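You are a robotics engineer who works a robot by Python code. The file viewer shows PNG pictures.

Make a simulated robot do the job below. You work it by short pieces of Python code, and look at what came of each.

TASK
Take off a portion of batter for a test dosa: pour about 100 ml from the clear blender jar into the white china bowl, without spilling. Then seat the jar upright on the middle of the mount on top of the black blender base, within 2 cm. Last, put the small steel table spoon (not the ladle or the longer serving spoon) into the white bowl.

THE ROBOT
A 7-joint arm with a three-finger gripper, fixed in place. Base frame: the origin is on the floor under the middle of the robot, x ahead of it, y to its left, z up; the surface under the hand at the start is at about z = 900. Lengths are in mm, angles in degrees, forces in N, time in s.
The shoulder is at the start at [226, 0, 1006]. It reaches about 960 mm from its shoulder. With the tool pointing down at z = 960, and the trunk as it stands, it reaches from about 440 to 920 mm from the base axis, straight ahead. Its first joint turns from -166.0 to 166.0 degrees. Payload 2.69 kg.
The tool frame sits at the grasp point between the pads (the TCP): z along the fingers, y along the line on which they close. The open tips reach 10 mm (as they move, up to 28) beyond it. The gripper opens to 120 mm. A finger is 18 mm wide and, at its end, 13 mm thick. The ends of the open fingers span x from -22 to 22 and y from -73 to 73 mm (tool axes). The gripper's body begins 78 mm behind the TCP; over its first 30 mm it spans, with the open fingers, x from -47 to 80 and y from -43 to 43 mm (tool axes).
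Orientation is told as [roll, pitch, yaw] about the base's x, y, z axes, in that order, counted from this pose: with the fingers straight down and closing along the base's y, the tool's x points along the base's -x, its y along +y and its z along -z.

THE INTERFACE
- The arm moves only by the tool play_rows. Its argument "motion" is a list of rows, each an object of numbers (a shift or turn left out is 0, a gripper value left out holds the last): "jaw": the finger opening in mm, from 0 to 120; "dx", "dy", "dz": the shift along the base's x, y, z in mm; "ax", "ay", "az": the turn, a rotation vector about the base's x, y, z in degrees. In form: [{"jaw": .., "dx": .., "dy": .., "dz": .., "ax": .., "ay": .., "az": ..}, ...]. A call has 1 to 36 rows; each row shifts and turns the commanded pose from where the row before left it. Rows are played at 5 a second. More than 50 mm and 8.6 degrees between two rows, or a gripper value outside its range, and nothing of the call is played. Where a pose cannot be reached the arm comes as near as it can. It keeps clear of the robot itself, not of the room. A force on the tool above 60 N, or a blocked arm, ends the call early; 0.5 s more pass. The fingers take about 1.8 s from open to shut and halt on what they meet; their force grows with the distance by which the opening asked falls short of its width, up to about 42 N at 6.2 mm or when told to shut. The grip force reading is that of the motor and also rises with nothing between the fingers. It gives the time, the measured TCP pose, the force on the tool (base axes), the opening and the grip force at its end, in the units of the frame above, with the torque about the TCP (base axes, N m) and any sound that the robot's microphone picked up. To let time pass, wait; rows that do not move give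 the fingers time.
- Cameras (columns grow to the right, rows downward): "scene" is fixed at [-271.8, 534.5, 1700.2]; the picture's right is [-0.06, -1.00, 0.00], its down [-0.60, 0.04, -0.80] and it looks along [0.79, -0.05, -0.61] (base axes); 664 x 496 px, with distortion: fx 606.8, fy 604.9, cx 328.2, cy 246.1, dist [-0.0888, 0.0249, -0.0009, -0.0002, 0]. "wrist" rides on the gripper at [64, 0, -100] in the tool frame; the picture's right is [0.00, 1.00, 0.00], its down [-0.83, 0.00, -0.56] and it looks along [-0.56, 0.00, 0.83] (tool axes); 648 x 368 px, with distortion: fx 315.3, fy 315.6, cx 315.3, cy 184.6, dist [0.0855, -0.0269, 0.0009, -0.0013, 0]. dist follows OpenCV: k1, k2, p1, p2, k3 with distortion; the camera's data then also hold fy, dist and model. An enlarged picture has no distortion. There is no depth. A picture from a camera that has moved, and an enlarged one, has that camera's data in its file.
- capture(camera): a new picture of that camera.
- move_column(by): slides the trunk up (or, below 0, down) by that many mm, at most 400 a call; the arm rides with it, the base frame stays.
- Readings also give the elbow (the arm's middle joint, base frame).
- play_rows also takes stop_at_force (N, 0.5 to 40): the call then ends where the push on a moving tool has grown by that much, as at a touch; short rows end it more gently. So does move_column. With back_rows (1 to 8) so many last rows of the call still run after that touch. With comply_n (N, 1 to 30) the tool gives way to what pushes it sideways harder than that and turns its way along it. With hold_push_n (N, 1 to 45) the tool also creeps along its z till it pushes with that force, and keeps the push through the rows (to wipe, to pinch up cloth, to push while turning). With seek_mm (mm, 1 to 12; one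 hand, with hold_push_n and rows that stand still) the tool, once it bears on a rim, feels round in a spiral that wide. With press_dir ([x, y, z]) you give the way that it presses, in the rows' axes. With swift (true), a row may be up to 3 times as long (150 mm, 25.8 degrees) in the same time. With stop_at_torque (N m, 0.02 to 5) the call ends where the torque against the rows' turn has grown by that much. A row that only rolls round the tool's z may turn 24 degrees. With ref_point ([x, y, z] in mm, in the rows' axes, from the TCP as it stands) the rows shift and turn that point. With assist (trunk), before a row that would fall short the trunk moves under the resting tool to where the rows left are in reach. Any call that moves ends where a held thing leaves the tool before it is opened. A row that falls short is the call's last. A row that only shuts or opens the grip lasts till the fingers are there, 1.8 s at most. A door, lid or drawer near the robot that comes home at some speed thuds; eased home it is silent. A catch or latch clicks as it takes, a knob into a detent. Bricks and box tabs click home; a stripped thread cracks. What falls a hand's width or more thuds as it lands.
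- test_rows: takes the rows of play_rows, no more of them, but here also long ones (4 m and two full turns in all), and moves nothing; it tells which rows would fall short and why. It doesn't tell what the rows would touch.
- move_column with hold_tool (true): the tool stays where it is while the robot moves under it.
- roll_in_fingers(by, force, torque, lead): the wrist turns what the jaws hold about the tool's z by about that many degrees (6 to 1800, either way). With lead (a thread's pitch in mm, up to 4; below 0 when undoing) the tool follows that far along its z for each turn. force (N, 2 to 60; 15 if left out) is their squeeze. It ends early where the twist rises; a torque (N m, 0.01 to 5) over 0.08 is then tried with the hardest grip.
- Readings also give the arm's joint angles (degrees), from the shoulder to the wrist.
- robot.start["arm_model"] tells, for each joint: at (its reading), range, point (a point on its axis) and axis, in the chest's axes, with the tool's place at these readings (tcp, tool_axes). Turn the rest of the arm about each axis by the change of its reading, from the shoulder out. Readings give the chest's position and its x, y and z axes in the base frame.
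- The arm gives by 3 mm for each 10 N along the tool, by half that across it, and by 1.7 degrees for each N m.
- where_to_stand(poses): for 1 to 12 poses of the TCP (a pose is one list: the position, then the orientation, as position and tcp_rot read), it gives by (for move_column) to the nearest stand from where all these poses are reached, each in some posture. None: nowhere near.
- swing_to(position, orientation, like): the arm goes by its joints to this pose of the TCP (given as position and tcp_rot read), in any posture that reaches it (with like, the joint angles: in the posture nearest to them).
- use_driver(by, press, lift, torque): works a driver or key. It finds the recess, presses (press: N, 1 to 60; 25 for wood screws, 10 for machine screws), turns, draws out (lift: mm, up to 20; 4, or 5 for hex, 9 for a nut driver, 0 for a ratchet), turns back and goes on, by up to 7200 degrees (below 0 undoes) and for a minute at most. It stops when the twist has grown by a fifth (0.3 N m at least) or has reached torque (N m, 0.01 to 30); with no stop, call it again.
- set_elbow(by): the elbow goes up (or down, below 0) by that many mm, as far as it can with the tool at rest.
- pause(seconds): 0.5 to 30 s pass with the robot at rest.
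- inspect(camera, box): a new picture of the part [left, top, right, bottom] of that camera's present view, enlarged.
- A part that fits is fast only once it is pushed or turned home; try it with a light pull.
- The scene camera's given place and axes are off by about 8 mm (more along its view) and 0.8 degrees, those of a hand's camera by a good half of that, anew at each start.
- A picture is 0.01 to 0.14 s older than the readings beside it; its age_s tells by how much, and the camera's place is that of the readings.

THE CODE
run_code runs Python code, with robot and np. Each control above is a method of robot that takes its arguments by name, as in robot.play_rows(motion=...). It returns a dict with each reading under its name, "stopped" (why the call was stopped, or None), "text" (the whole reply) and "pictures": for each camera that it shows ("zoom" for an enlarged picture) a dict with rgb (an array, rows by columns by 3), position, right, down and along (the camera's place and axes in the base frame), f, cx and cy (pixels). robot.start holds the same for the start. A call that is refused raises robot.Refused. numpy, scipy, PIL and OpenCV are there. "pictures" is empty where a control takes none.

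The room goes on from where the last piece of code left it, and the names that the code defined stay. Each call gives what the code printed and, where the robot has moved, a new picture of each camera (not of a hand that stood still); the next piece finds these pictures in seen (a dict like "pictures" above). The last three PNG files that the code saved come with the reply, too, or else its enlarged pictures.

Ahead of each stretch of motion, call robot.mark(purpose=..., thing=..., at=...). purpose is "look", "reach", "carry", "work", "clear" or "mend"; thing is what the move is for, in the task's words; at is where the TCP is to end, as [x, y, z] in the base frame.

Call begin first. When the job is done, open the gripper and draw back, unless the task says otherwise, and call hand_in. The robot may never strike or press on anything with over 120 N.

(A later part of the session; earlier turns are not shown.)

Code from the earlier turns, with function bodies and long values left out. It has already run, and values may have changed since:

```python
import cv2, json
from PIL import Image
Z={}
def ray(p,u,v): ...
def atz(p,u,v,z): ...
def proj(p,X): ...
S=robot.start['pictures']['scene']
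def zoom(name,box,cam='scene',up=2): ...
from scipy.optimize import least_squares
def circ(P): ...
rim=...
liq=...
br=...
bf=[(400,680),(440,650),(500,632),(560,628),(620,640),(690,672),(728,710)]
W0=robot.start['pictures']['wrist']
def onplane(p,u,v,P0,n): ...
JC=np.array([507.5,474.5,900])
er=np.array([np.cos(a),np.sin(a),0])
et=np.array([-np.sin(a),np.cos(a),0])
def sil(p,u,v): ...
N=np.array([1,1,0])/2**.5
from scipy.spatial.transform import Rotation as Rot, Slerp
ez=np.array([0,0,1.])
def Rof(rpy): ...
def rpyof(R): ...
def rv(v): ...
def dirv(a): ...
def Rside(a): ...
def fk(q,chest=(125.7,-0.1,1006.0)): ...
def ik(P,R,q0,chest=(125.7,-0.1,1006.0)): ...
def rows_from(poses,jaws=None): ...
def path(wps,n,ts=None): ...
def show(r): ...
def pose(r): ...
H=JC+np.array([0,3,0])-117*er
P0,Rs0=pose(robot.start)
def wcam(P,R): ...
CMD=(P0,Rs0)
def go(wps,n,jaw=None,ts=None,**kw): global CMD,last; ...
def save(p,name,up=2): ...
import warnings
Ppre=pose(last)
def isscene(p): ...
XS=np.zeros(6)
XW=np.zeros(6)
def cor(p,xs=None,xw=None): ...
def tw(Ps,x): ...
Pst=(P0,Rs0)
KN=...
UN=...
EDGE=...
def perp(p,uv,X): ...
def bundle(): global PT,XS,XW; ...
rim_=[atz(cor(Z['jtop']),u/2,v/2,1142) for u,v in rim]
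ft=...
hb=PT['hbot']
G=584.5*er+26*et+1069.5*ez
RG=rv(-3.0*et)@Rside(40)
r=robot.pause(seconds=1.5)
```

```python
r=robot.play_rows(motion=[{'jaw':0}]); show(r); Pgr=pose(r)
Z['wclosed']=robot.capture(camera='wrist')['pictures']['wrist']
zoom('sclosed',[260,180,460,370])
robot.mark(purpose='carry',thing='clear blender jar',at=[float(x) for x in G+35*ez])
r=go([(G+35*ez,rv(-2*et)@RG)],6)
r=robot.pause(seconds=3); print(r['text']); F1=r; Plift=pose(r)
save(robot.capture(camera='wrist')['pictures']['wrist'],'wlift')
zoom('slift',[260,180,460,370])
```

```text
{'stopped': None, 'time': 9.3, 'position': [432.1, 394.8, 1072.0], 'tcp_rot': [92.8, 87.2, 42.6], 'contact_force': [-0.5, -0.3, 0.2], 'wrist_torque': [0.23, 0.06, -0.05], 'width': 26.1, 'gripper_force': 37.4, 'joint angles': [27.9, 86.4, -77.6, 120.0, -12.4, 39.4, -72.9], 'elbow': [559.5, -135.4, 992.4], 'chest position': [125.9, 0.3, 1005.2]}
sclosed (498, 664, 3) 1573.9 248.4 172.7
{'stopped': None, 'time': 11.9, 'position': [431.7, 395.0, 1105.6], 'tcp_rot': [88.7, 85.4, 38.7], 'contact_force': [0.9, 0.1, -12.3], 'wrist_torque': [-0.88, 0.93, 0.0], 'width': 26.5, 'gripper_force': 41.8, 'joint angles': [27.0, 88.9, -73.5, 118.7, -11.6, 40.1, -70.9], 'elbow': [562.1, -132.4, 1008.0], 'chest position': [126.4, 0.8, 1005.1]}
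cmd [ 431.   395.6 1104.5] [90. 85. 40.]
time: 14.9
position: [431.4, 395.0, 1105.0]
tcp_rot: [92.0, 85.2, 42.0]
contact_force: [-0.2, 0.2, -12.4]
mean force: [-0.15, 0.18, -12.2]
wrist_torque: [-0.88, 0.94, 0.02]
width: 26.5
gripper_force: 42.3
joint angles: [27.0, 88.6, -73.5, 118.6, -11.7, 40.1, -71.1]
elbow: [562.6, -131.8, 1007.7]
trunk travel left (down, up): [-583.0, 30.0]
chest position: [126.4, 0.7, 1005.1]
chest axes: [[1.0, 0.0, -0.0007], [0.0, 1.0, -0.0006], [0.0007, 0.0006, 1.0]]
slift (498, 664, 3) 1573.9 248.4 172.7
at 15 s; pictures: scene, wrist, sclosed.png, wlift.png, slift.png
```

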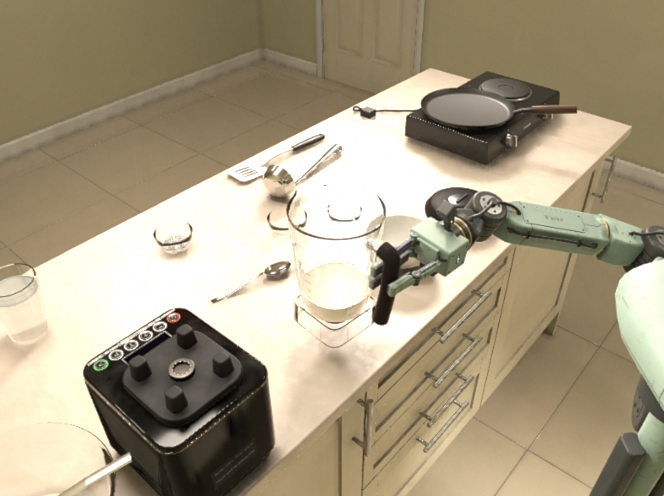

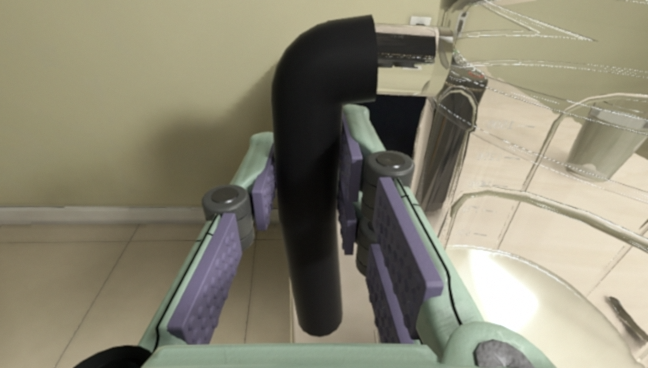

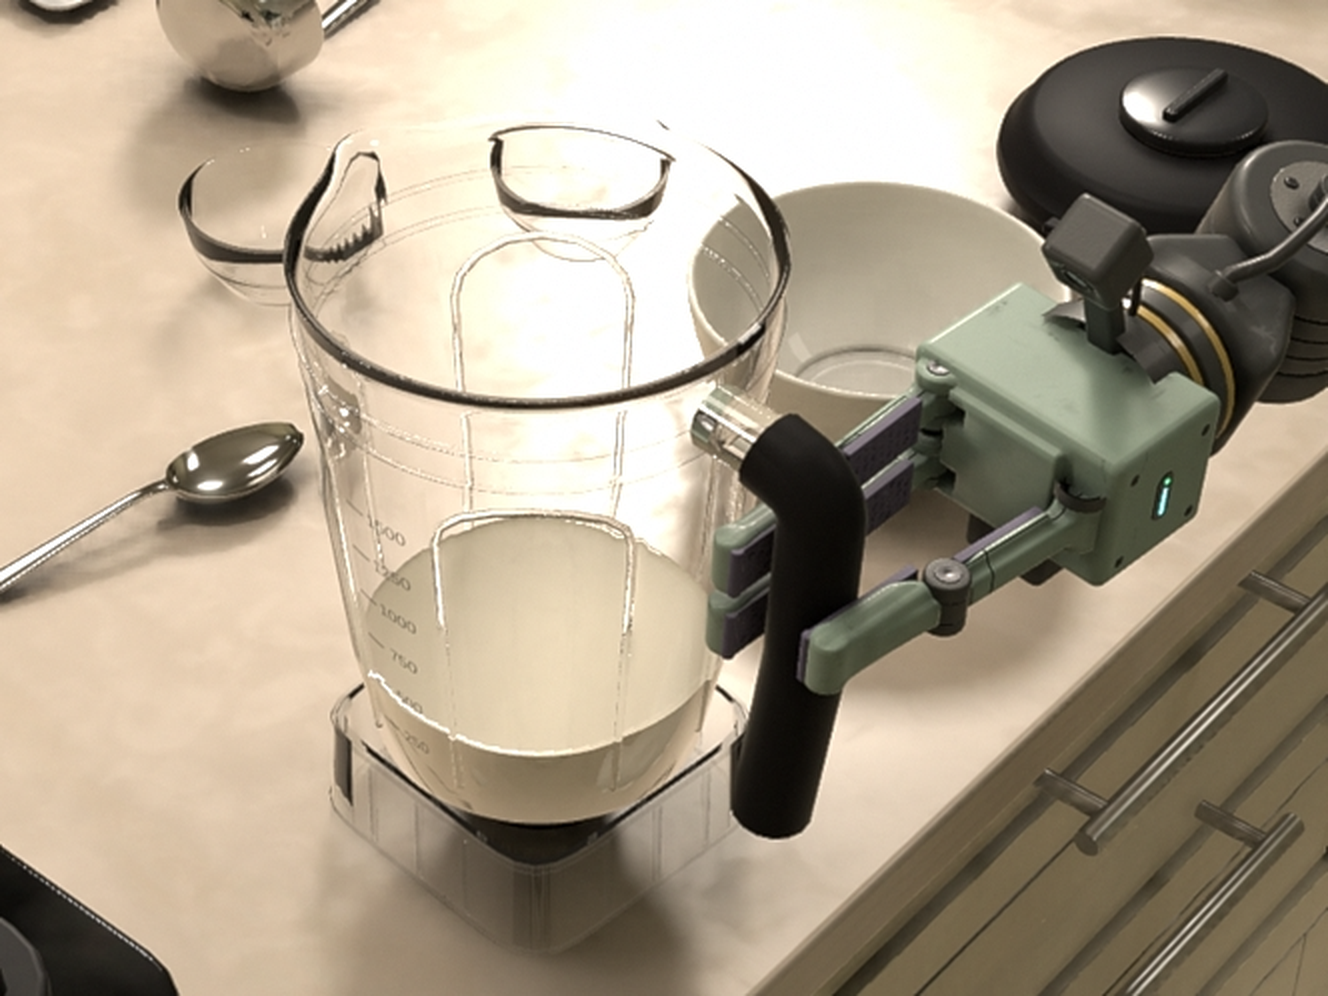

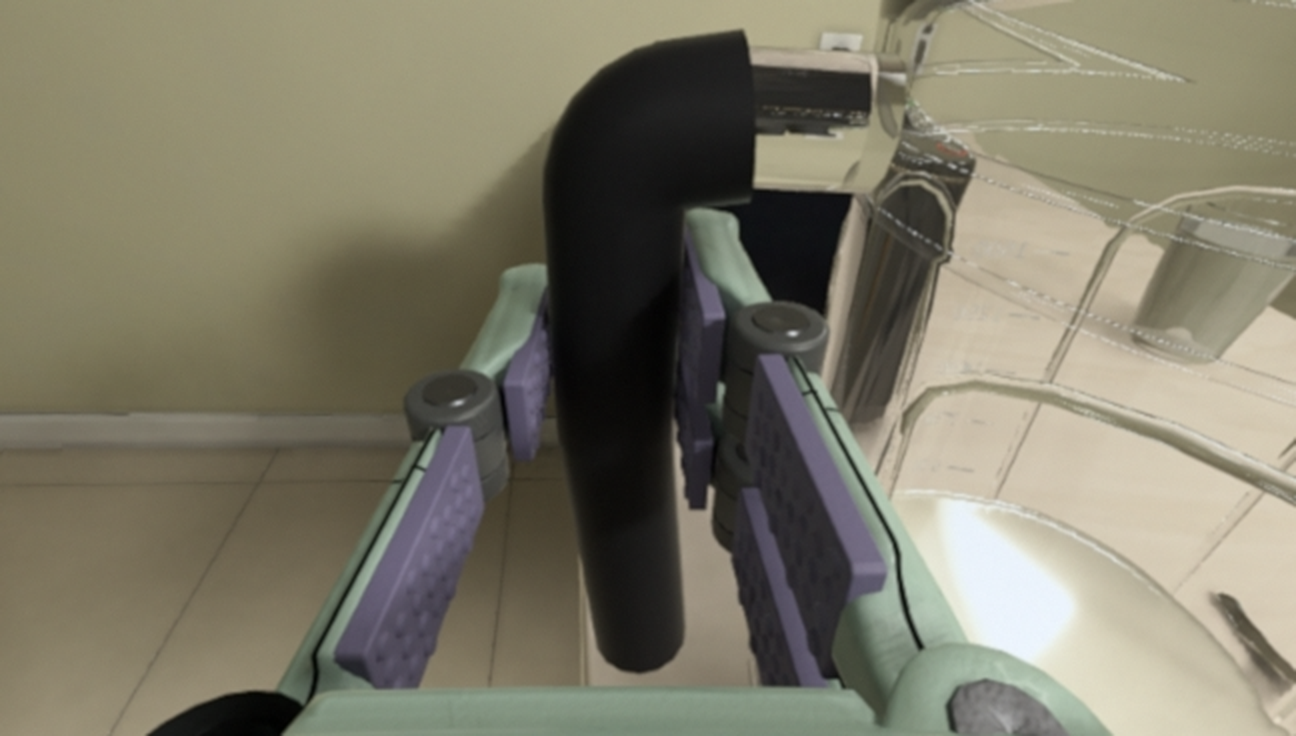

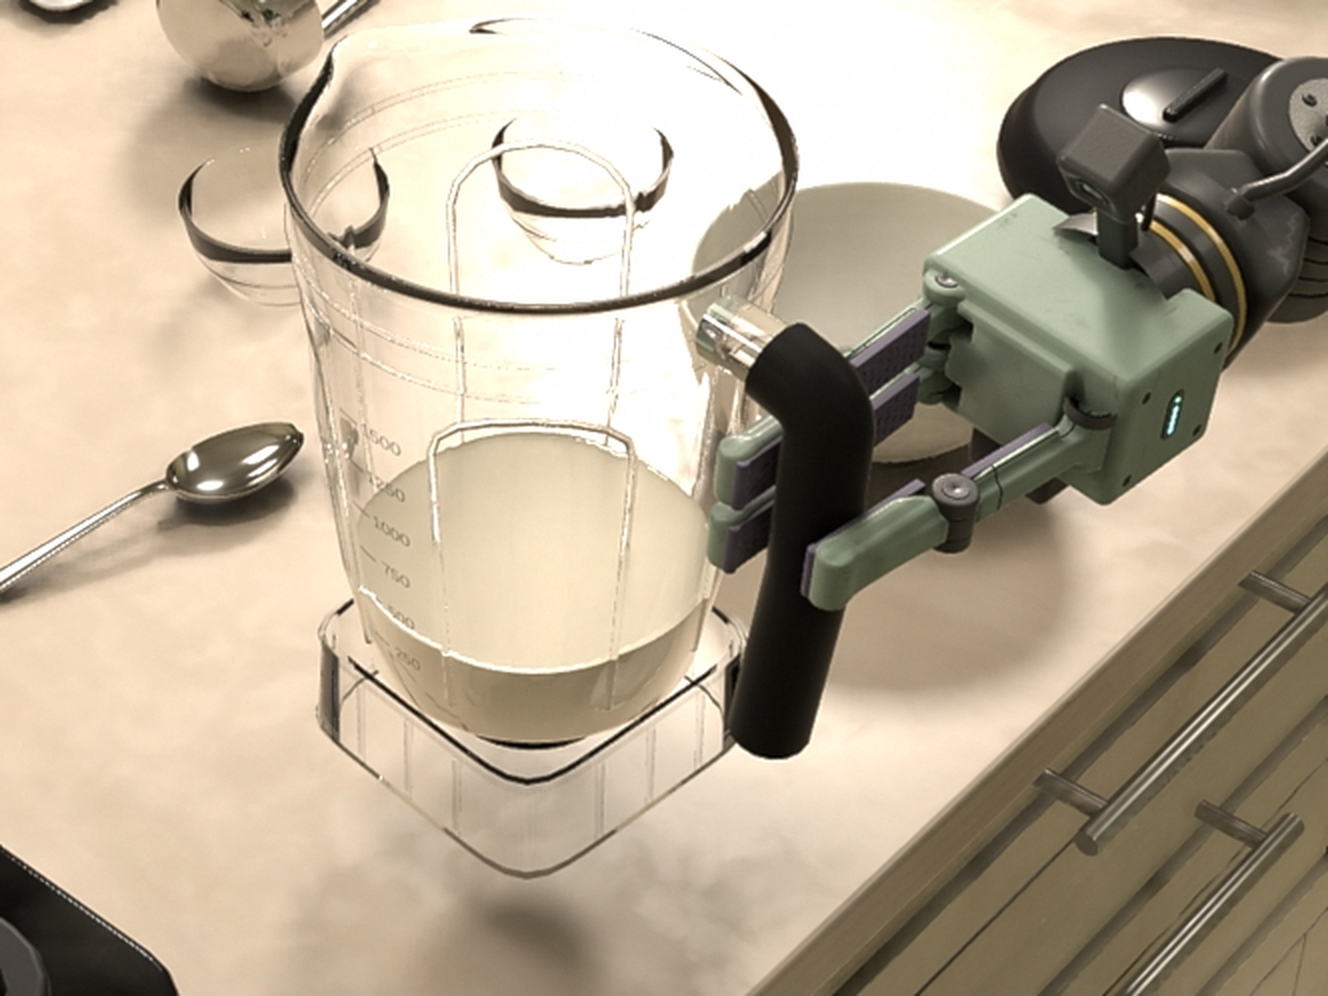

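```python
print(F1.keys())
jb=cor(Z['jbot']); jt=cor(Z['jtop'])
for z in (972,976,980): print('liq',z,circ([atz(jb,u/2,v/2,z) for u,v in liq]))
lb=[(400,655),(450,678),(520,694),(590,698),(660,692),(720,678),(770,657)]
JC=np.array([520,476,900.])
for z in (925,930,935,940): 
    Q=np.array([atz(jb,u/2,v/2,z) for u,v in lb]); print('bot',z,circ(Q),np.linalg.norm((Q-JC)[:,:2],axis=1))
print('spout',atz(jt,100,55,1139)-JC, circ([atz(jt,u/2,v/2,1139) for u,v in rim]))
print([sil(jb,u/2,v/2) for u,v in [(155,50),(190,240),(228,390),(275,540),(320,620),(985,130),(950,380),(905,520),(860,610)]])
print('liq sil',[sil(jb,u/2,v/2) for u,v in [(275,490),(310,560),(350,615),(905,470),(875,555),(830,612)]])
# bowl
bw=cor(Z['bowl']); wm_=cor(Z['wmid'])
wr=[(900,328),(865,355),(838,395),(822,440),(818,480),(828,525),(852,570),(885,612),(922,645)]
def fb(x):
    Q=[atz(bw,u/2,v/2,x[2]) for u,v in br[2:]]+[atz(wm_,u/2,v/2,x[2]) for u,v in [(895,336),(862,372),(842,415),(833,470),(841,525),(862,572),(890,610),(924,643)]]
    return np.linalg.norm(np.array(Q)[:,:2]-x[:2],axis=1)-x[3]
s=least_squares(fb,[720,325,965,75]);print('bowl rim',s.x,s.fun.std()); BR=s.x
for z in (905,908,911,914): print(z,circ([atz(bw,u/2,v/2,z) for u,v in bf]),circ([atz(wm_,u/2,v/2,z) for u,v in [(862,430),(853,465),(862,500),(885,525),(912,536),(938,533)]]))
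def silb(p,u,v):
    o,d=ray(p,u,v); return o,d
ob=[(968,580),(940,660),(890,735),(830,790),(760,830),(690,852),(600,866),(520,862)]
for z in range(908,970,6):
    print(z,min(np.linalg.norm(atz(bw,u/2,v/2,z)[:2]-BR[:2]) for u,v in np.array([np.interp(np.linspace(0,7,80),range(8),np.array(ob)[:,k]) for k in (0,1)]).T).round(1),end='; ')
print()
for nm,uv in dict(g1=(286,222),g2=(344,216),lid=(461,212)).items(): print(nm,atz(cor(S),*uv,920))
```

```text
dict_keys(['stopped', 'text', 'time', 'position', 'tcp_rot', 'contact_force', 'mean force', 'wrist_torque', 'width', 'gripper_force', 'joint angles', 'elbow', 'trunk travel left (down, up)', 'chest position', 'chest axes', 'pictures'])
liq 972 (array([526.5, 475.4]), np.float64(59.82638581598056), np.float64(0.37734793401717764))
liq 976 (array([522.2, 475.7]), np.float64(59.50038350449385), np.float64(0.375291712551587))
liq 980 (array([517.9, 476. ]), np.float64(59.1743811930105), np.float64(0.3732354910859793))
bot 925 (array([537.6, 474.4]), np.float64(56.10788057997153), np.float64(0.13816209772551505)) [42.3 40.7 38.9 38.3 39.1 41.  43.1]
bot 930 (array([532.5, 474.8]), np.float64(55.74870319636242), np.float64(0.13727764619635238)) [45.6 44.7 43.5 43.1 43.6 44.9 46.3]
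bot 935 (array([527.3, 475.1]), np.float64(55.389525812709074), np.float64(0.13639319466728742)) [49.1 48.8 48.2 47.9 48.2 49.  49.7]
bot 940 (array([522.2, 475.5]), np.float64(55.03034842909973), np.float64(0.13550874313805789)) [52.9 53.1 52.9 52.7 52.8 53.2 53.4]
spout [ 65.9  58.4 239. ] (array([517.9, 477.6]), np.float64(78.88691139950382), np.float64(0.739805988672887))
[(np.float64(70.9), np.float64(1043.2)), (np.float64(66.6), np.float64(1000.7)), (np.float64(61.3), np.float64(965.3)), (np.float64(54.2), np.float64(928.2)), (np.float64(46.7), np.float64(907.4)), (np.float64(66.7), np.float64(1026.2)), (np.float64(63.2), np.float64(968.9)), (np.float64(56.6), np.float64(934.4)), (np.float64(49.4), np.float64(911.2))]
liq sil [(np.float64(53.9), np.float64(940.4)), (np.float64(48.2), np.float64(922.6)), (np.float64(41.4), np.float64(908.1)), (np.float64(56.2), np.float64(946.5)), (np.float64(51.7), np.float64(925.1)), (np.float64(44.1), np.float64(910.0))]
bowl rim [725.  324.3 965.2  73.5] 0.617225267554654
905 (array([727.2, 323.7]), np.float64(34.51779158043493), np.float64(0.20151950695717394)) (array([728. , 326.4]), np.float64(34.31648721221038), np.float64(0.12879332657396028))
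908 (array([723.5, 324.5]), np.float64(34.388521287157516), np.float64(0.20076480960900817)) (array([727. , 324.6]), np.float64(33.96461682268983), np.float64(0.1274727205999727))
911 (array([719.8, 325.3]), np.float64(34.25925099385935), np.float64(0.2000101122610731)) (array([726. , 322.8]), np.float64(33.61274643318645), np.float64(0.126152114625921))
914 (array([716.1, 326.1]), np.float64(34.12998070059114), np.float64(0.1992554149129069)) (array([725.1, 321. ]), np.float64(33.26087604368745), np.float64(0.12483150865183776))
908 39.6; 914 46.8; 920 53.5; 926 59.6; 932 64.0; 938 67.3; 944 69.6; 950 71.4; 956 72.4; 962 73.4; 968 74.6; 
g1 [850.5 564.9 920. ]
g2 [865.2 433.1 920. ]
lid [863.2 162.9 920. ]
at 15 s; pictures: none, as the robot has not moved
```

```python
BC=np.array([726,325,0.])
gx,gy,gz=np.meshgrid(np.arange(-90,90,1.5),np.arange(-90,90,1.5),np.arange(41.75,239,1.5),indexing='ij')
rr=np.interp(gz,[41,78,140,239],[55,59.3,66.5,75]); mk=gx**2+gy**2<rr**2; vx,vz=gx[mk],gz[mk]
def keep(th,lip=86): 
    t=np.radians(th); return ((vz-239)*np.cos(t)-(vx-lip)*np.sin(t)<0).sum()*1.5**3/1000
print((vz<78).sum()*1.5**3/1000)
for th in range(54,76,2): print(th,round(keep(th)),round(keep(th,76)))
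# jar frame in the tool (commanded) frame
RJ0=np.stack([er,et,ez],1)
hp=Pgr[0]; sag=rv(3.0*et)
Jp=Pgr[1].T@(sag@(JC-hp)); JR=Pgr[1].T@sag@RJ0
def jarpose(Ps): return Ps[0]+Ps[1]@Jp, Ps[1]@JR
def toolpose(Jo,JRw): R=JRw@JR.T; return Jo-R@Jp,R
ang=np.radians(np.arange(0,360,6))
def sq(h,half=59,rc=16):
    o=[]
    for k in range(4):
        c=(half-rc)*np.sign([np.cos(np.pi/4+k*np.pi/2),np.sin(np.pi/4+k*np.pi/2)])
        for a in np.linspace(0,np.pi/2,6)+k*np.pi/2: o.append([c[0]+rc*np.cos(a),c[1]+rc*np.sin(a),h])
    return np.array(o)
def ring(r,h): return np.c_[r*np.cos(ang),r*np.sin(ang),h+0*ang]
LIP=np.array([88,0,239.])
def overlay(name,curves,out=None,up=2):
    p=cor(Z[name]); im=cv2.resize(p['rgb'],None,fx=up,fy=up,interpolation=cv2.INTER_CUBIC).copy()
    for c in curves:
        uv=(proj(p,c)*up).round().astype(np.int32)
        if len(uv)==1: cv2.circle(im,tuple(int(x) for x in uv[0]),4,(255,0,0),-1)
        else: cv2.polylines(im,[uv],True,(0,90,255),1,cv2.LINE_AA)
    Image.fromarray(im).save((out or name+'_o')+'.png')
def jarcurves(J): return [J[0]+c@J[1].T for c in (sq(0),ring(78.5,239),LIP[None])]
overlay('slift',jarcurves(jarpose(Plift))); overlay('sclosed',jarcurves((JC,RJ0)))
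def pourpose(th,lip,yaw=48):
    e,t=dirv(yaw),dirv(yaw+90); Rw=rv(th*t)@np.stack([e,t,ez],1)
    return toolpose(np.array(lip)-Rw@LIP,Rw)
JP=np.vstack([sq(0),sq(38)]+[ring(np.interp(h,[41,78,140,239],[58,63,70,79]),h) for h in range(41,240,9)])
for th,lz in [(45,1060),(52,1040),(56,1026),(60,1010),(64,1000),(68,995)]:
    Ps=pourpose(th,BC-12*dirv(48)+lz*ez); J=jarpose(Ps); Q=J[0]+JP@J[1].T
    d=np.hypot(np.linalg.norm((Q-BC)[:,:2],axis=1)-73.5,Q[:,2]-965).min()
    print(th,Ps[0],'minz',Q[:,2].min().round(),'rim gap',d.round())
```

```text
385.212375
54 975 1160
56 871 1064
58 766 964
60 665 860
62 567 759
64 474 661
66 387 567
68 306 477
70 232 392
72 166 313
74 109 240
45 [ 592.3  168.  1159.4] minz 912.0 rim gap 43.0
52 [ 601.4  178.1 1162.3] minz 916.0 rim gap 39.0
56 [ 607.4  184.7 1160.6] minz 916.0 rim gap 33.0
60 [ 614.   192.  1156.2] minz 916.0 rim gap 24.0
64 [ 621.   199.9 1157.2] minz 921.0 rim gap 20.0
68 [ 628.6  208.3 1162.3] minz 932.0 rim gap 20.0
at 15 s; pictures: slift_o.png, sclosed_o.png
```

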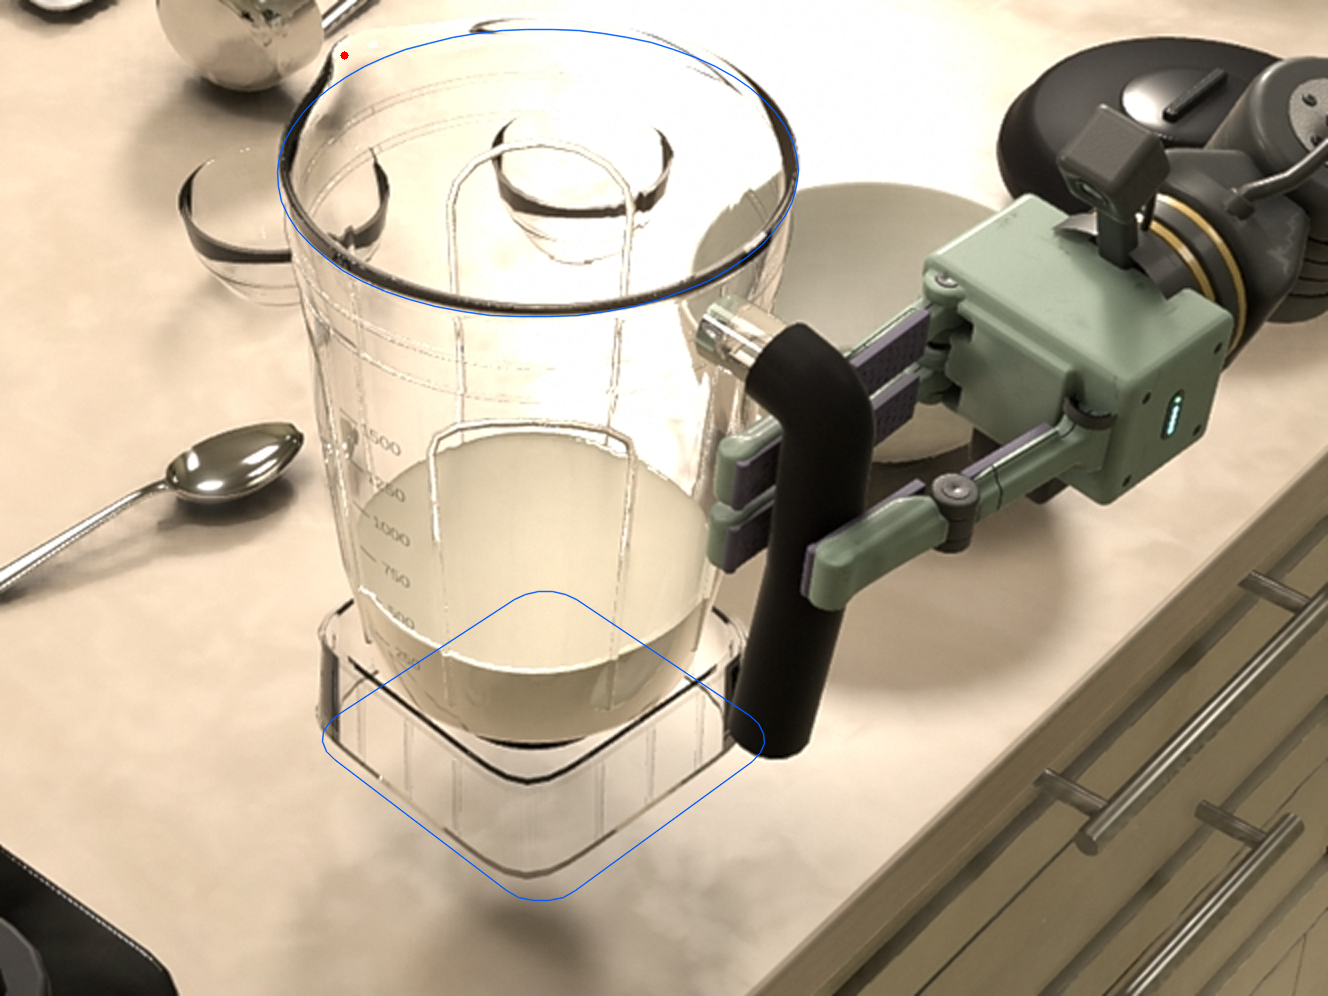

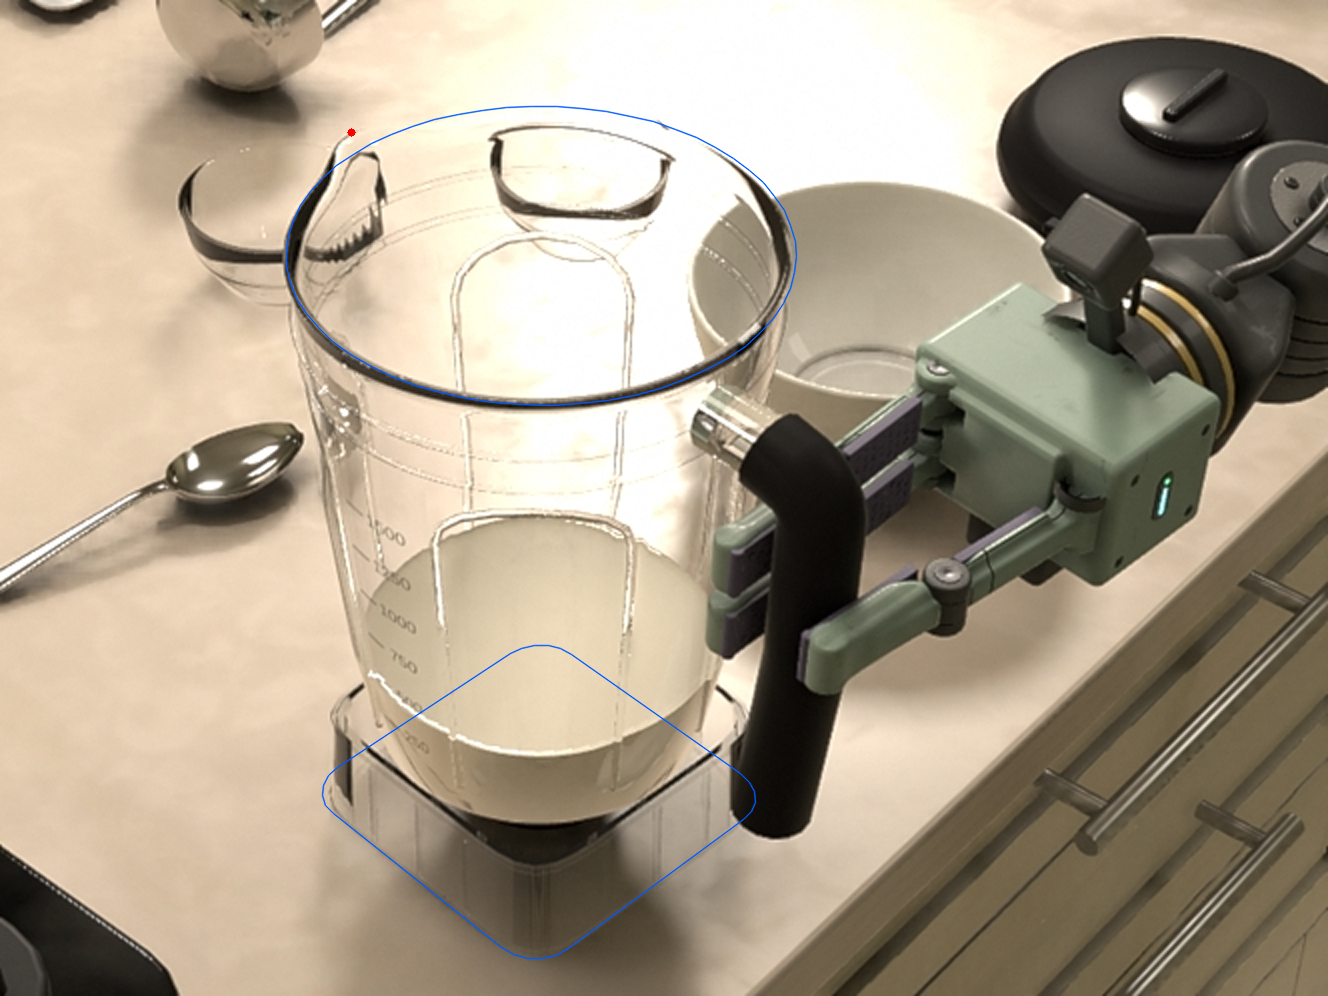

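```python
JC=np.array([518.5,477,900.]); sag=rv(1.2*et)
Jp=Pgr[1].T@(sag@(JC-hp)); JR=Pgr[1].T@sag@RJ0
YW=48
def lipat(th): return BC-14*dirv(YW)+np.interp(th,[52,60,64,68,72,80],[1045,1017,1005,998,995,993])*ez
def PP(th): return pourpose(th,lipat(th),YW)
end=PP(60)
s2=Slerp([0,1],Rot.from_matrix([CMD[1],end[1]]))
wps=[(np.array([470,320,1150.]),s2(.18).as_matrix()),(np.array([550,225,1172.]),s2(.58).as_matrix()),end]
pp=path([CMD]+wps,22)
for Ps in pp[::2]:
    J=jarpose(Ps); Q=J[0]+JP@J[1].T
    print(Ps[0],Q[:,2].min().round(),np.hypot(np.linalg.norm((Q-BC)[:,:2],axis=1)-73.5,Q[:,2]-965).min().round(),np.degrees(np.arccos(J[1][2,2])).round())
t=robot.test_rows(motion=rows_from(pp+[PP(68),PP(76)]))['text'];print(t)
if 'every row' in t:
    robot.mark(purpose='carry',thing='clear blender jar',at=[float(x) for x in end[0]])
    go(wps,22)
    r=robot.pause(seconds=4); print(r['text']); F2=r
    zoom('p0',[330,130,570,310]); overlay('p0',jarcurves(jarpose(pose(r)))+[BC+ring(73.5,965)])
```

```text
[ 431.   395.6 1104.5] 933.0 120.0 1.0
[ 434.9  386.5 1111. ] 938.0 112.0 0.0
[ 445.9  362.8 1127.5] 944.0 91.0 4.0
[ 464.3  329.2 1146.5] 949.0 62.0 9.0
[ 486.4  296.  1157.4] 944.0 42.0 15.0
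[ 512.4  262.5 1166.1] 937.0 32.0 23.0
[ 538.3  234.8 1171.3] 932.0 41.0 31.0
[ 560.4  217.5 1171.9] 926.0 44.0 38.0
[ 580.5  203.5 1171. ] 923.0 43.0 46.0
[ 598.8  193.5 1168.1] 922.0 39.0 53.0
[ 610.1  190.  1164.5] 922.0 34.0 58.0
[ 614.1  189.6 1162.8] 923.0 31.0 60.0
every row is in reach
{'stopped': None, 'time': 19.9, 'position': [613.7, 188.9, 1164.2], 'tcp_rot': [-89.8, 34.3, -132.0], 'contact_force': [-0.3, -0.7, -11.1], 'wrist_torque': [-0.14, -0.01, 0.0], 'width': 26.5, 'gripper_force': 41.9, 'joint angles': [39.7, 101.8, -79.5, 83.3, 10.9, 91.9, -22.7], 'elbow': [517.2, -197.6, 1084.8], 'chest position': [126.9, 1.0, 1006.9]}
cmd [ 614.1  189.6 1162.8] [ -89.9   34.  -132.2]
time: 24.2
position: [614.9, 189.2, 1164.0]
tcp_rot: [-89.8, 34.2, -132.1]
contact_force: [-1.3, -0.6, -12.1]
mean force: [-0.13, -0.09, -12.12]
wrist_torque: [-0.04, -0.04, -0.03]
width: 26.5
gripper_force: 42.1
joint angles: [39.7, 101.7, -79.5, 83.4, 10.9, 92.0, -22.7]
elbow: [519.1, -197.9, 1085.7]
trunk travel left (down, up): [-583.0, 30.0]
chest position: [126.8, 1.0, 1007.0]
chest axes: [[1.0, 0.0, -0.0008], [0.0, 1.0, -0.0003], [0.0008, 0.0003, 1.0]]
p0 (498, 664, 3) 1646.7 -4.3 321.0
at 24 s; pictures: scene, wrist, p0.png, p0_o.png
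```

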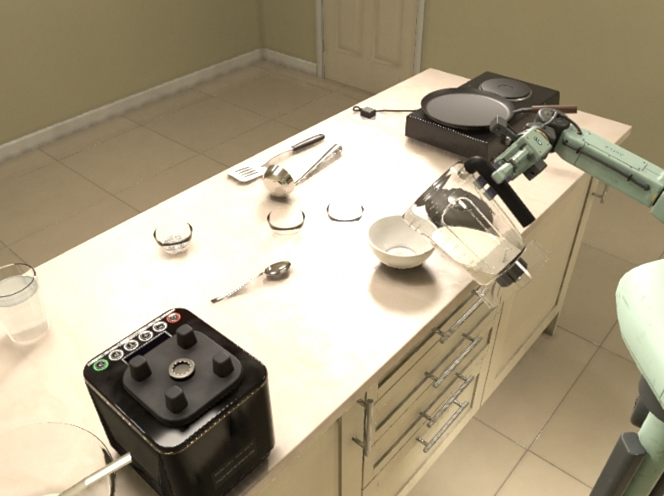

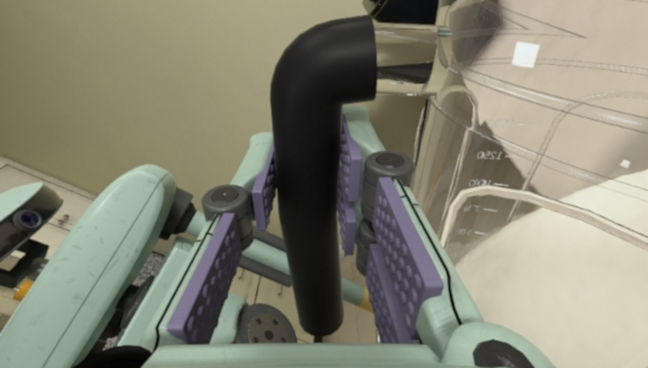

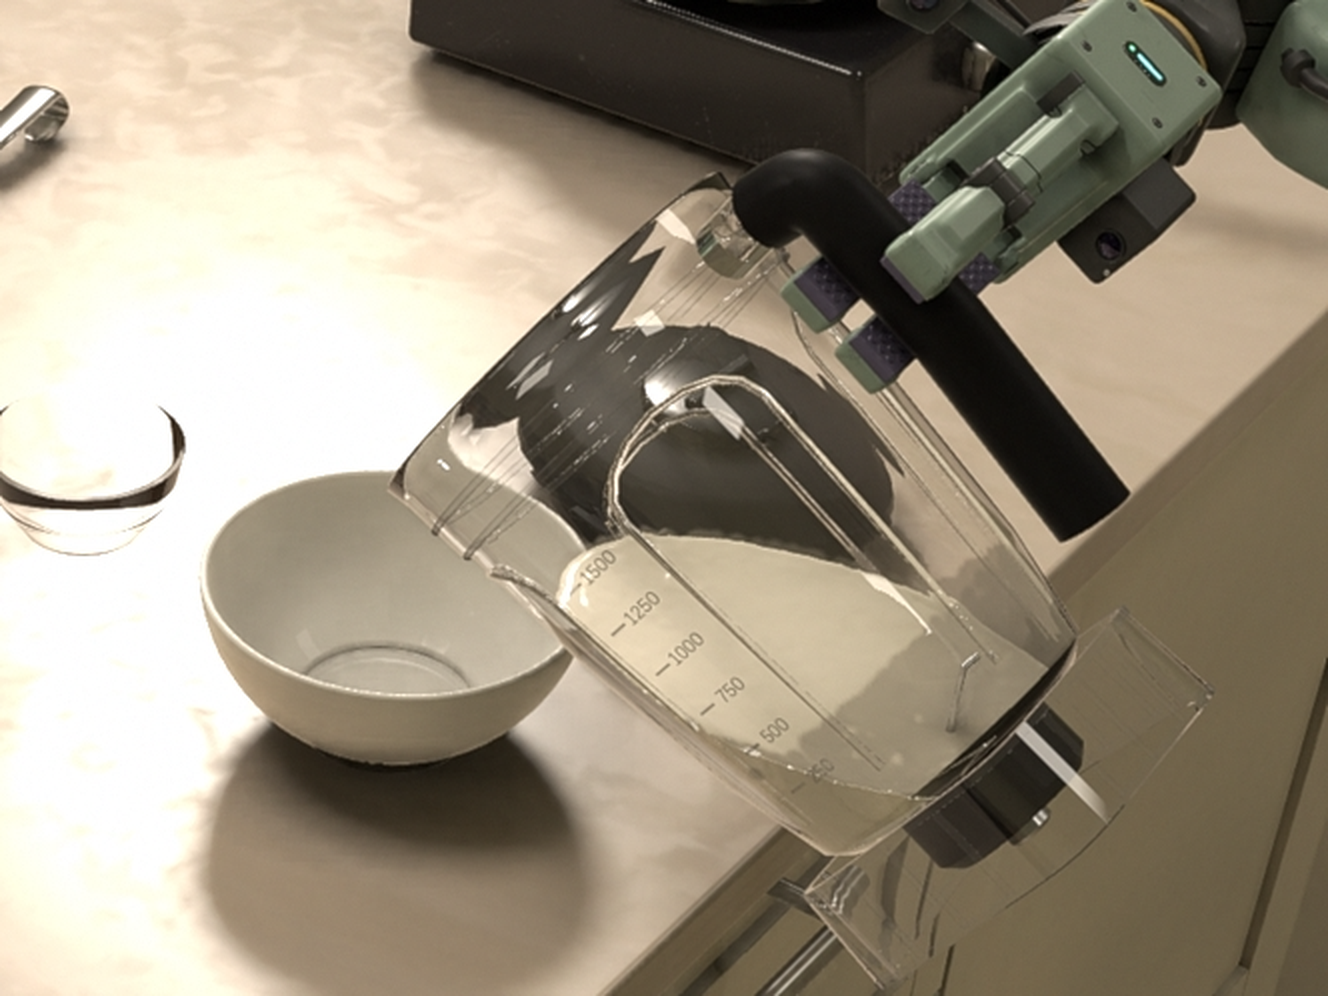

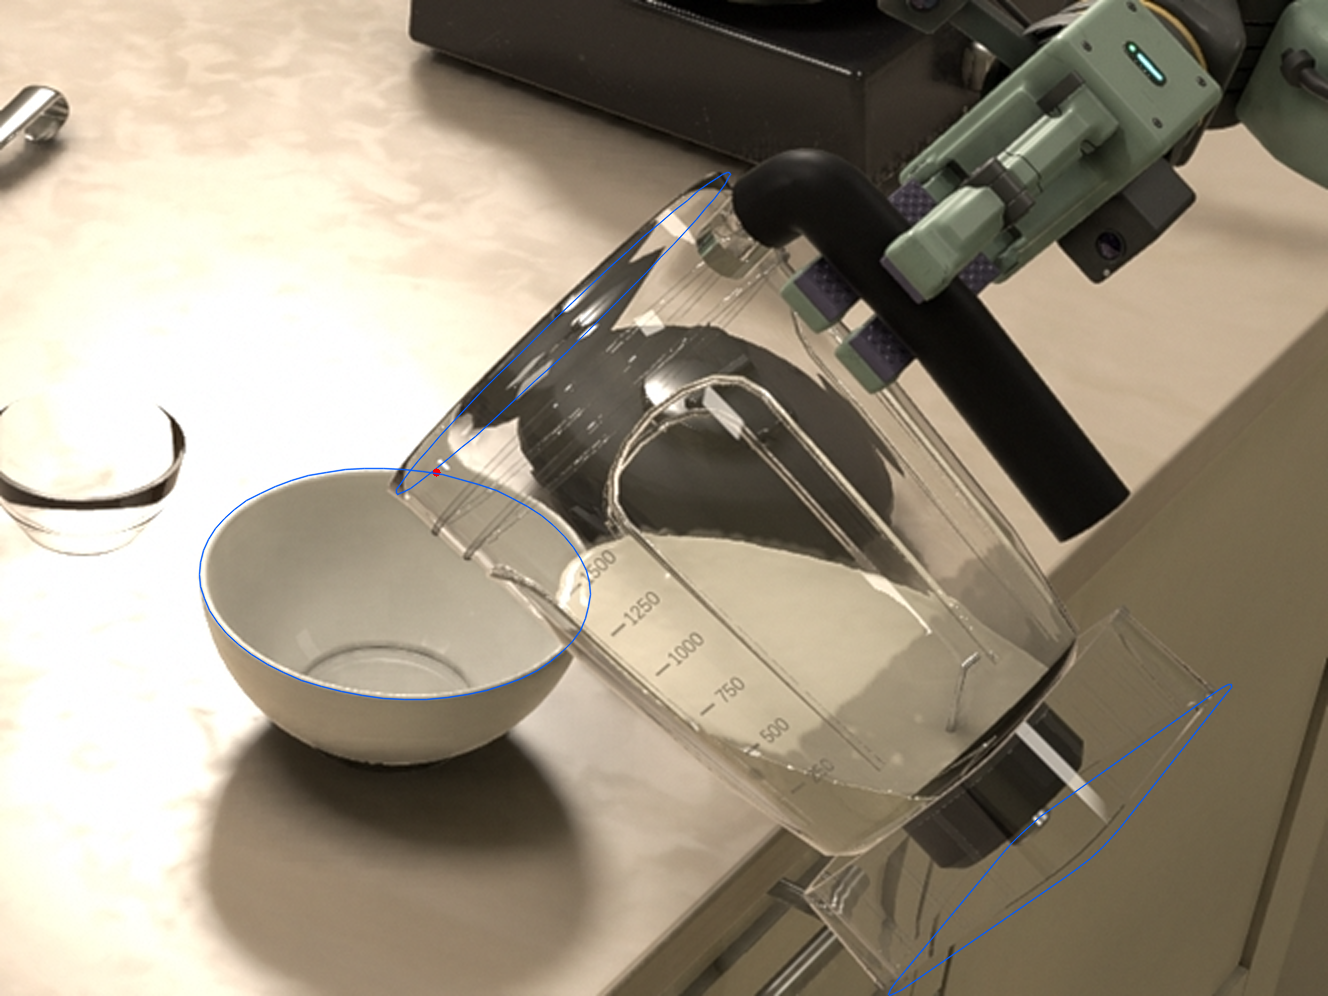

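```python
TH=60
def tilt(th,n,wait=0,quiet=True):
    global CMD,TH,last
    ps=[CMD]+[PP(x) for x in np.linspace(TH,th,n+1)[1:]]
    r=robot.play_rows(motion=rows_from(ps)+[{'dx':0}]*wait)
    CMD=ps[-1]; TH=th; last=r
    print(th,r['time'],r['stopped'],r.get('mean force'),r['wrist_torque'],r['position'],r['tcp_rot']); return r
robot.mark(purpose='work',thing='pour batter into the white china bowl',at=[float(x) for x in PP(71)[0]])
zoom('b_empty',[355,195,467,279])
tilt(66,6,10)
zoom('p1',[355,185,535,320])
zoom('b1',[355,195,467,279])
```

```text
b_empty (498, 664, 3) 3568.8 -157.4 302.8
66 27.4 None [-0.14, -0.09, -12.27] [0.04, -0.13, -0.01] [625.0, 199.9, 1164.4] [-89.8, 28.0, -132.2]
p1 (498, 664, 3) 2205.4 -97.1 225.0
b1 (498, 664, 3) 3568.8 -157.4 302.8
at 28 s; pictures: scene, wrist, b_empty.png, p1.png, b1.png
```

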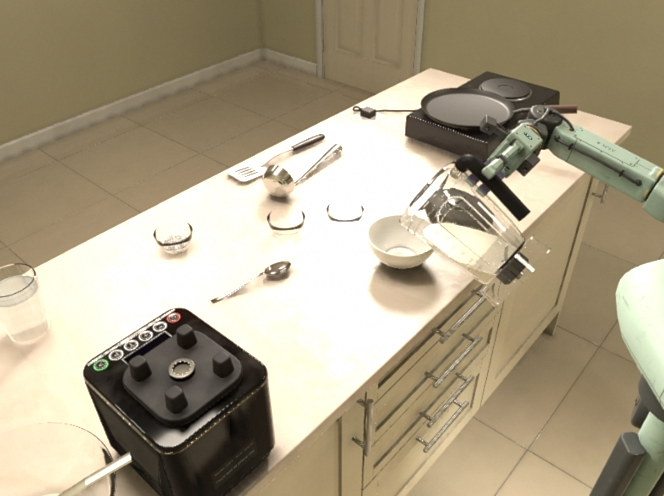

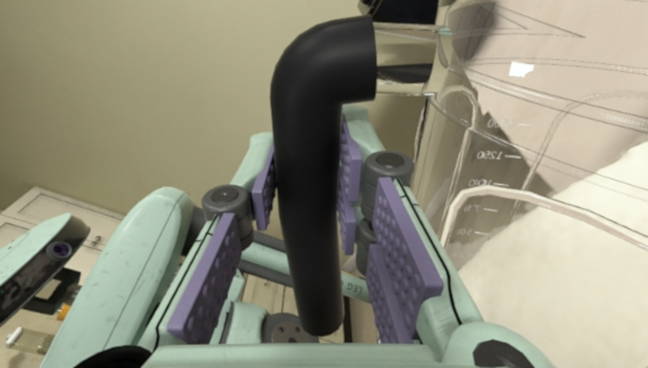

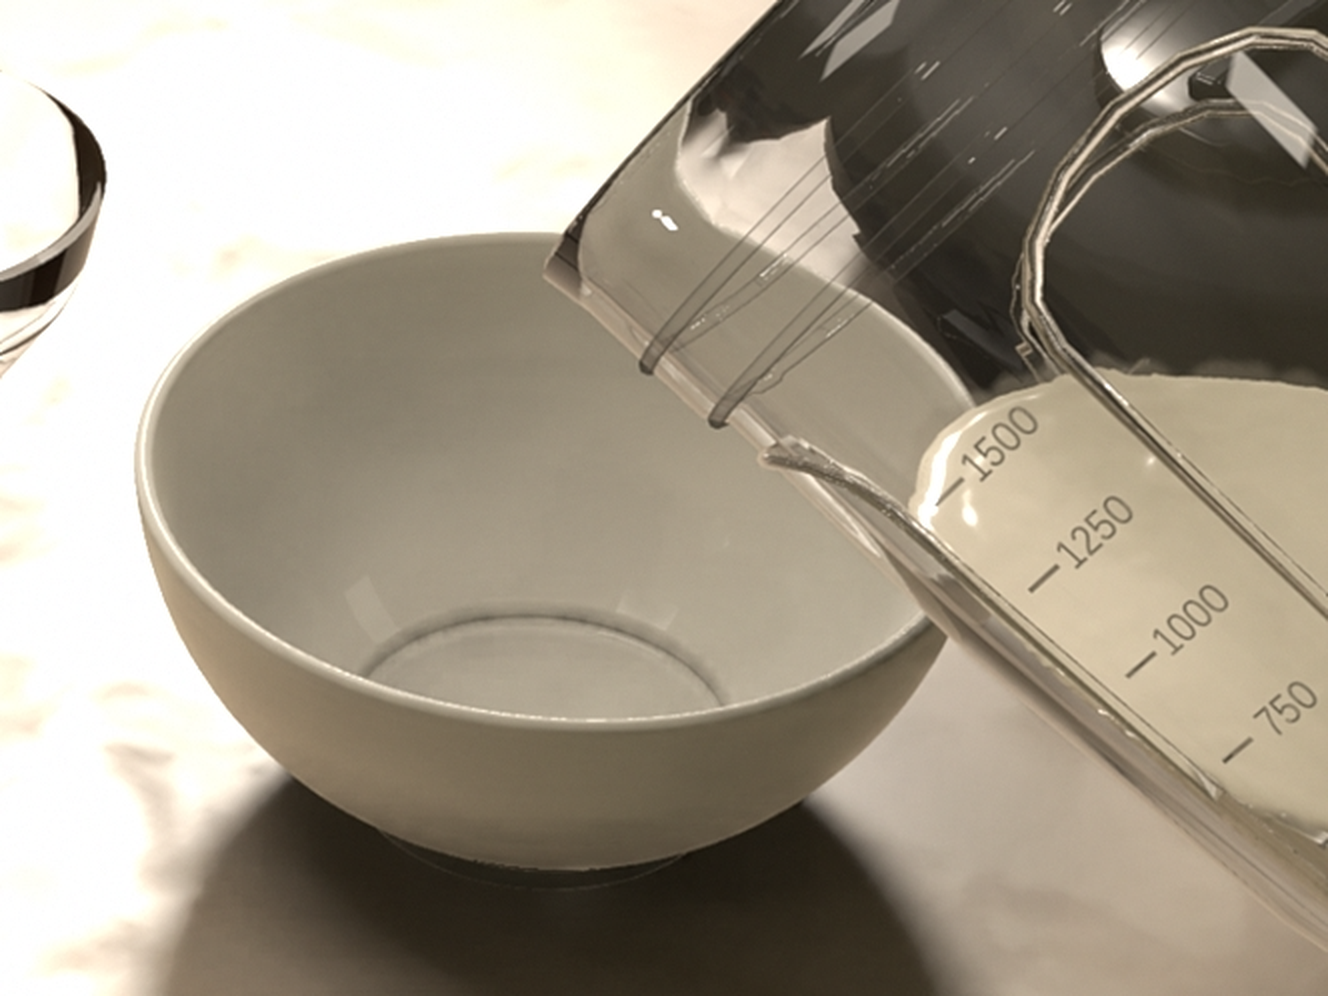

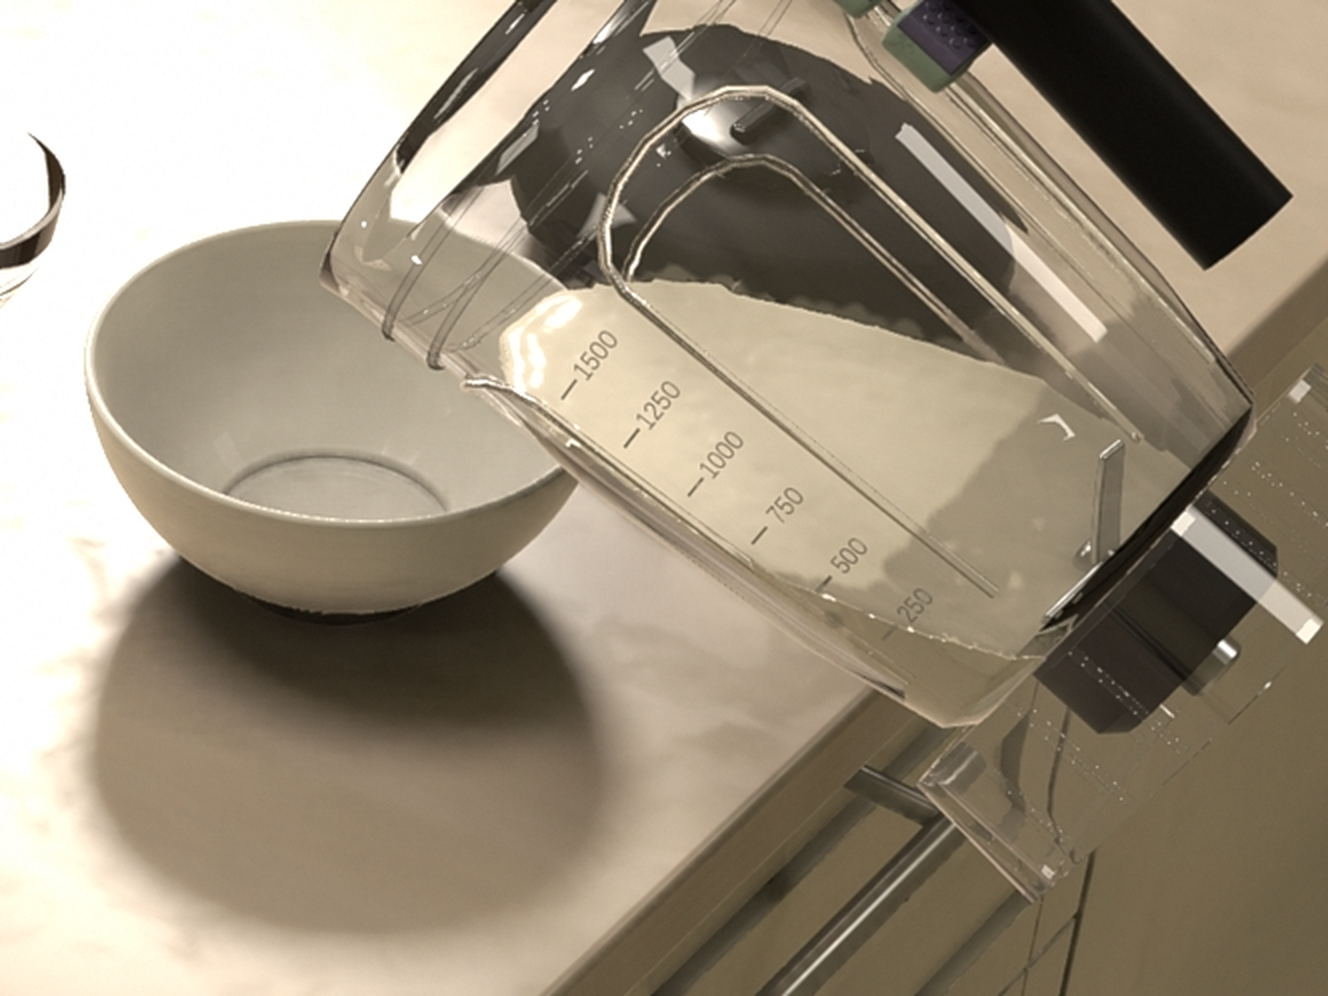

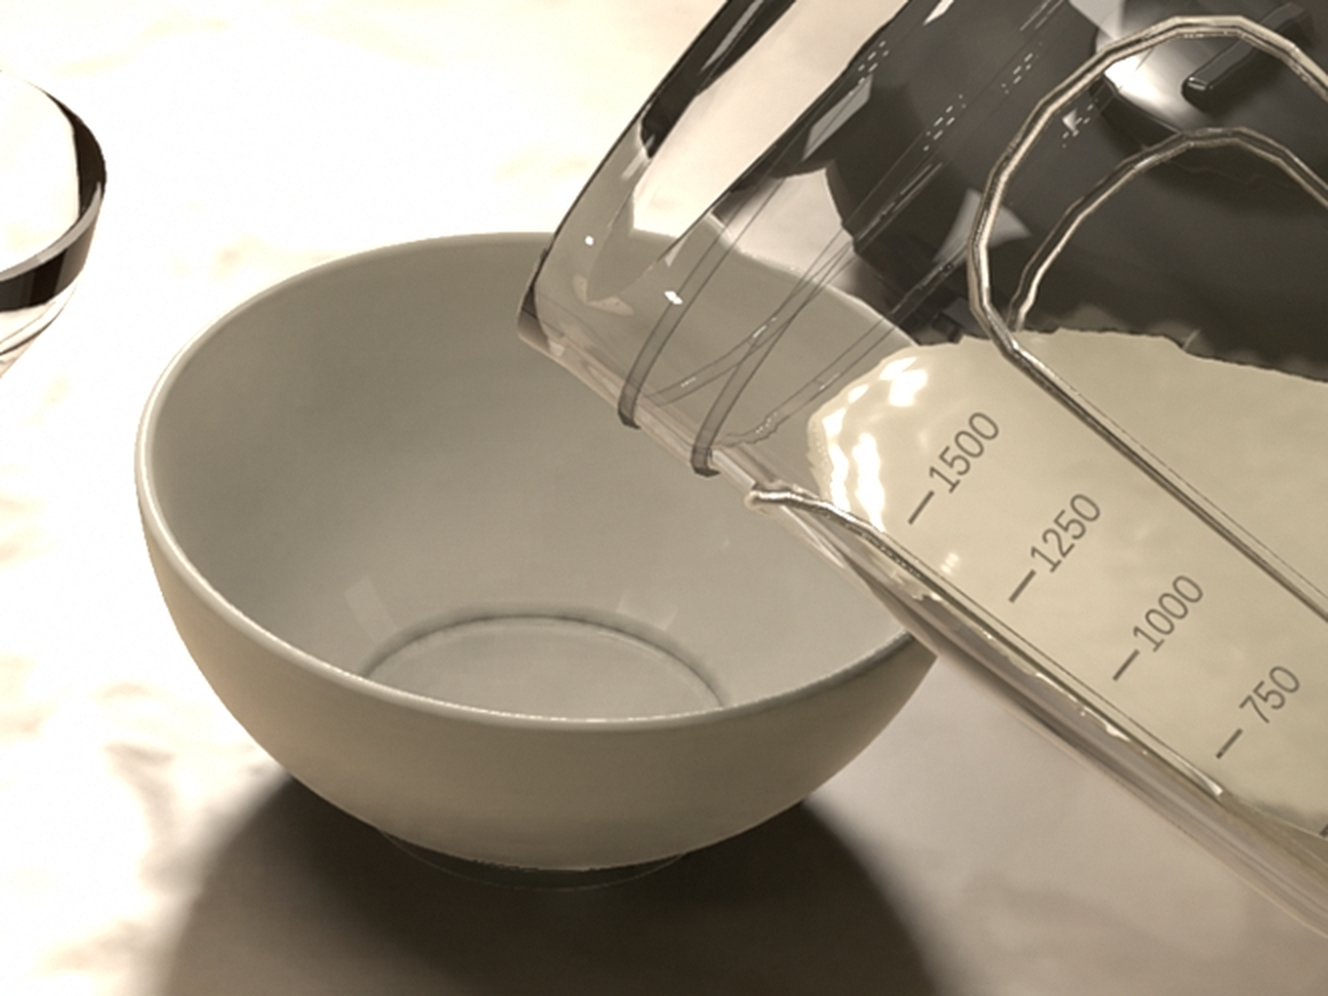

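```python
tilt(71,5,10)
zoom('b2',[355,195,467,279])
```

```text
71 31.1 None [0.05, 0.11, -12.28] [0.15, -0.24, -0.02] [635.4, 211.9, 1171.1] [-89.7, 22.9, -132.2]
b2 (498, 664, 3) 3568.8 -157.4 302.8
at 31 s; pictures: scene, wrist, b2.png
```

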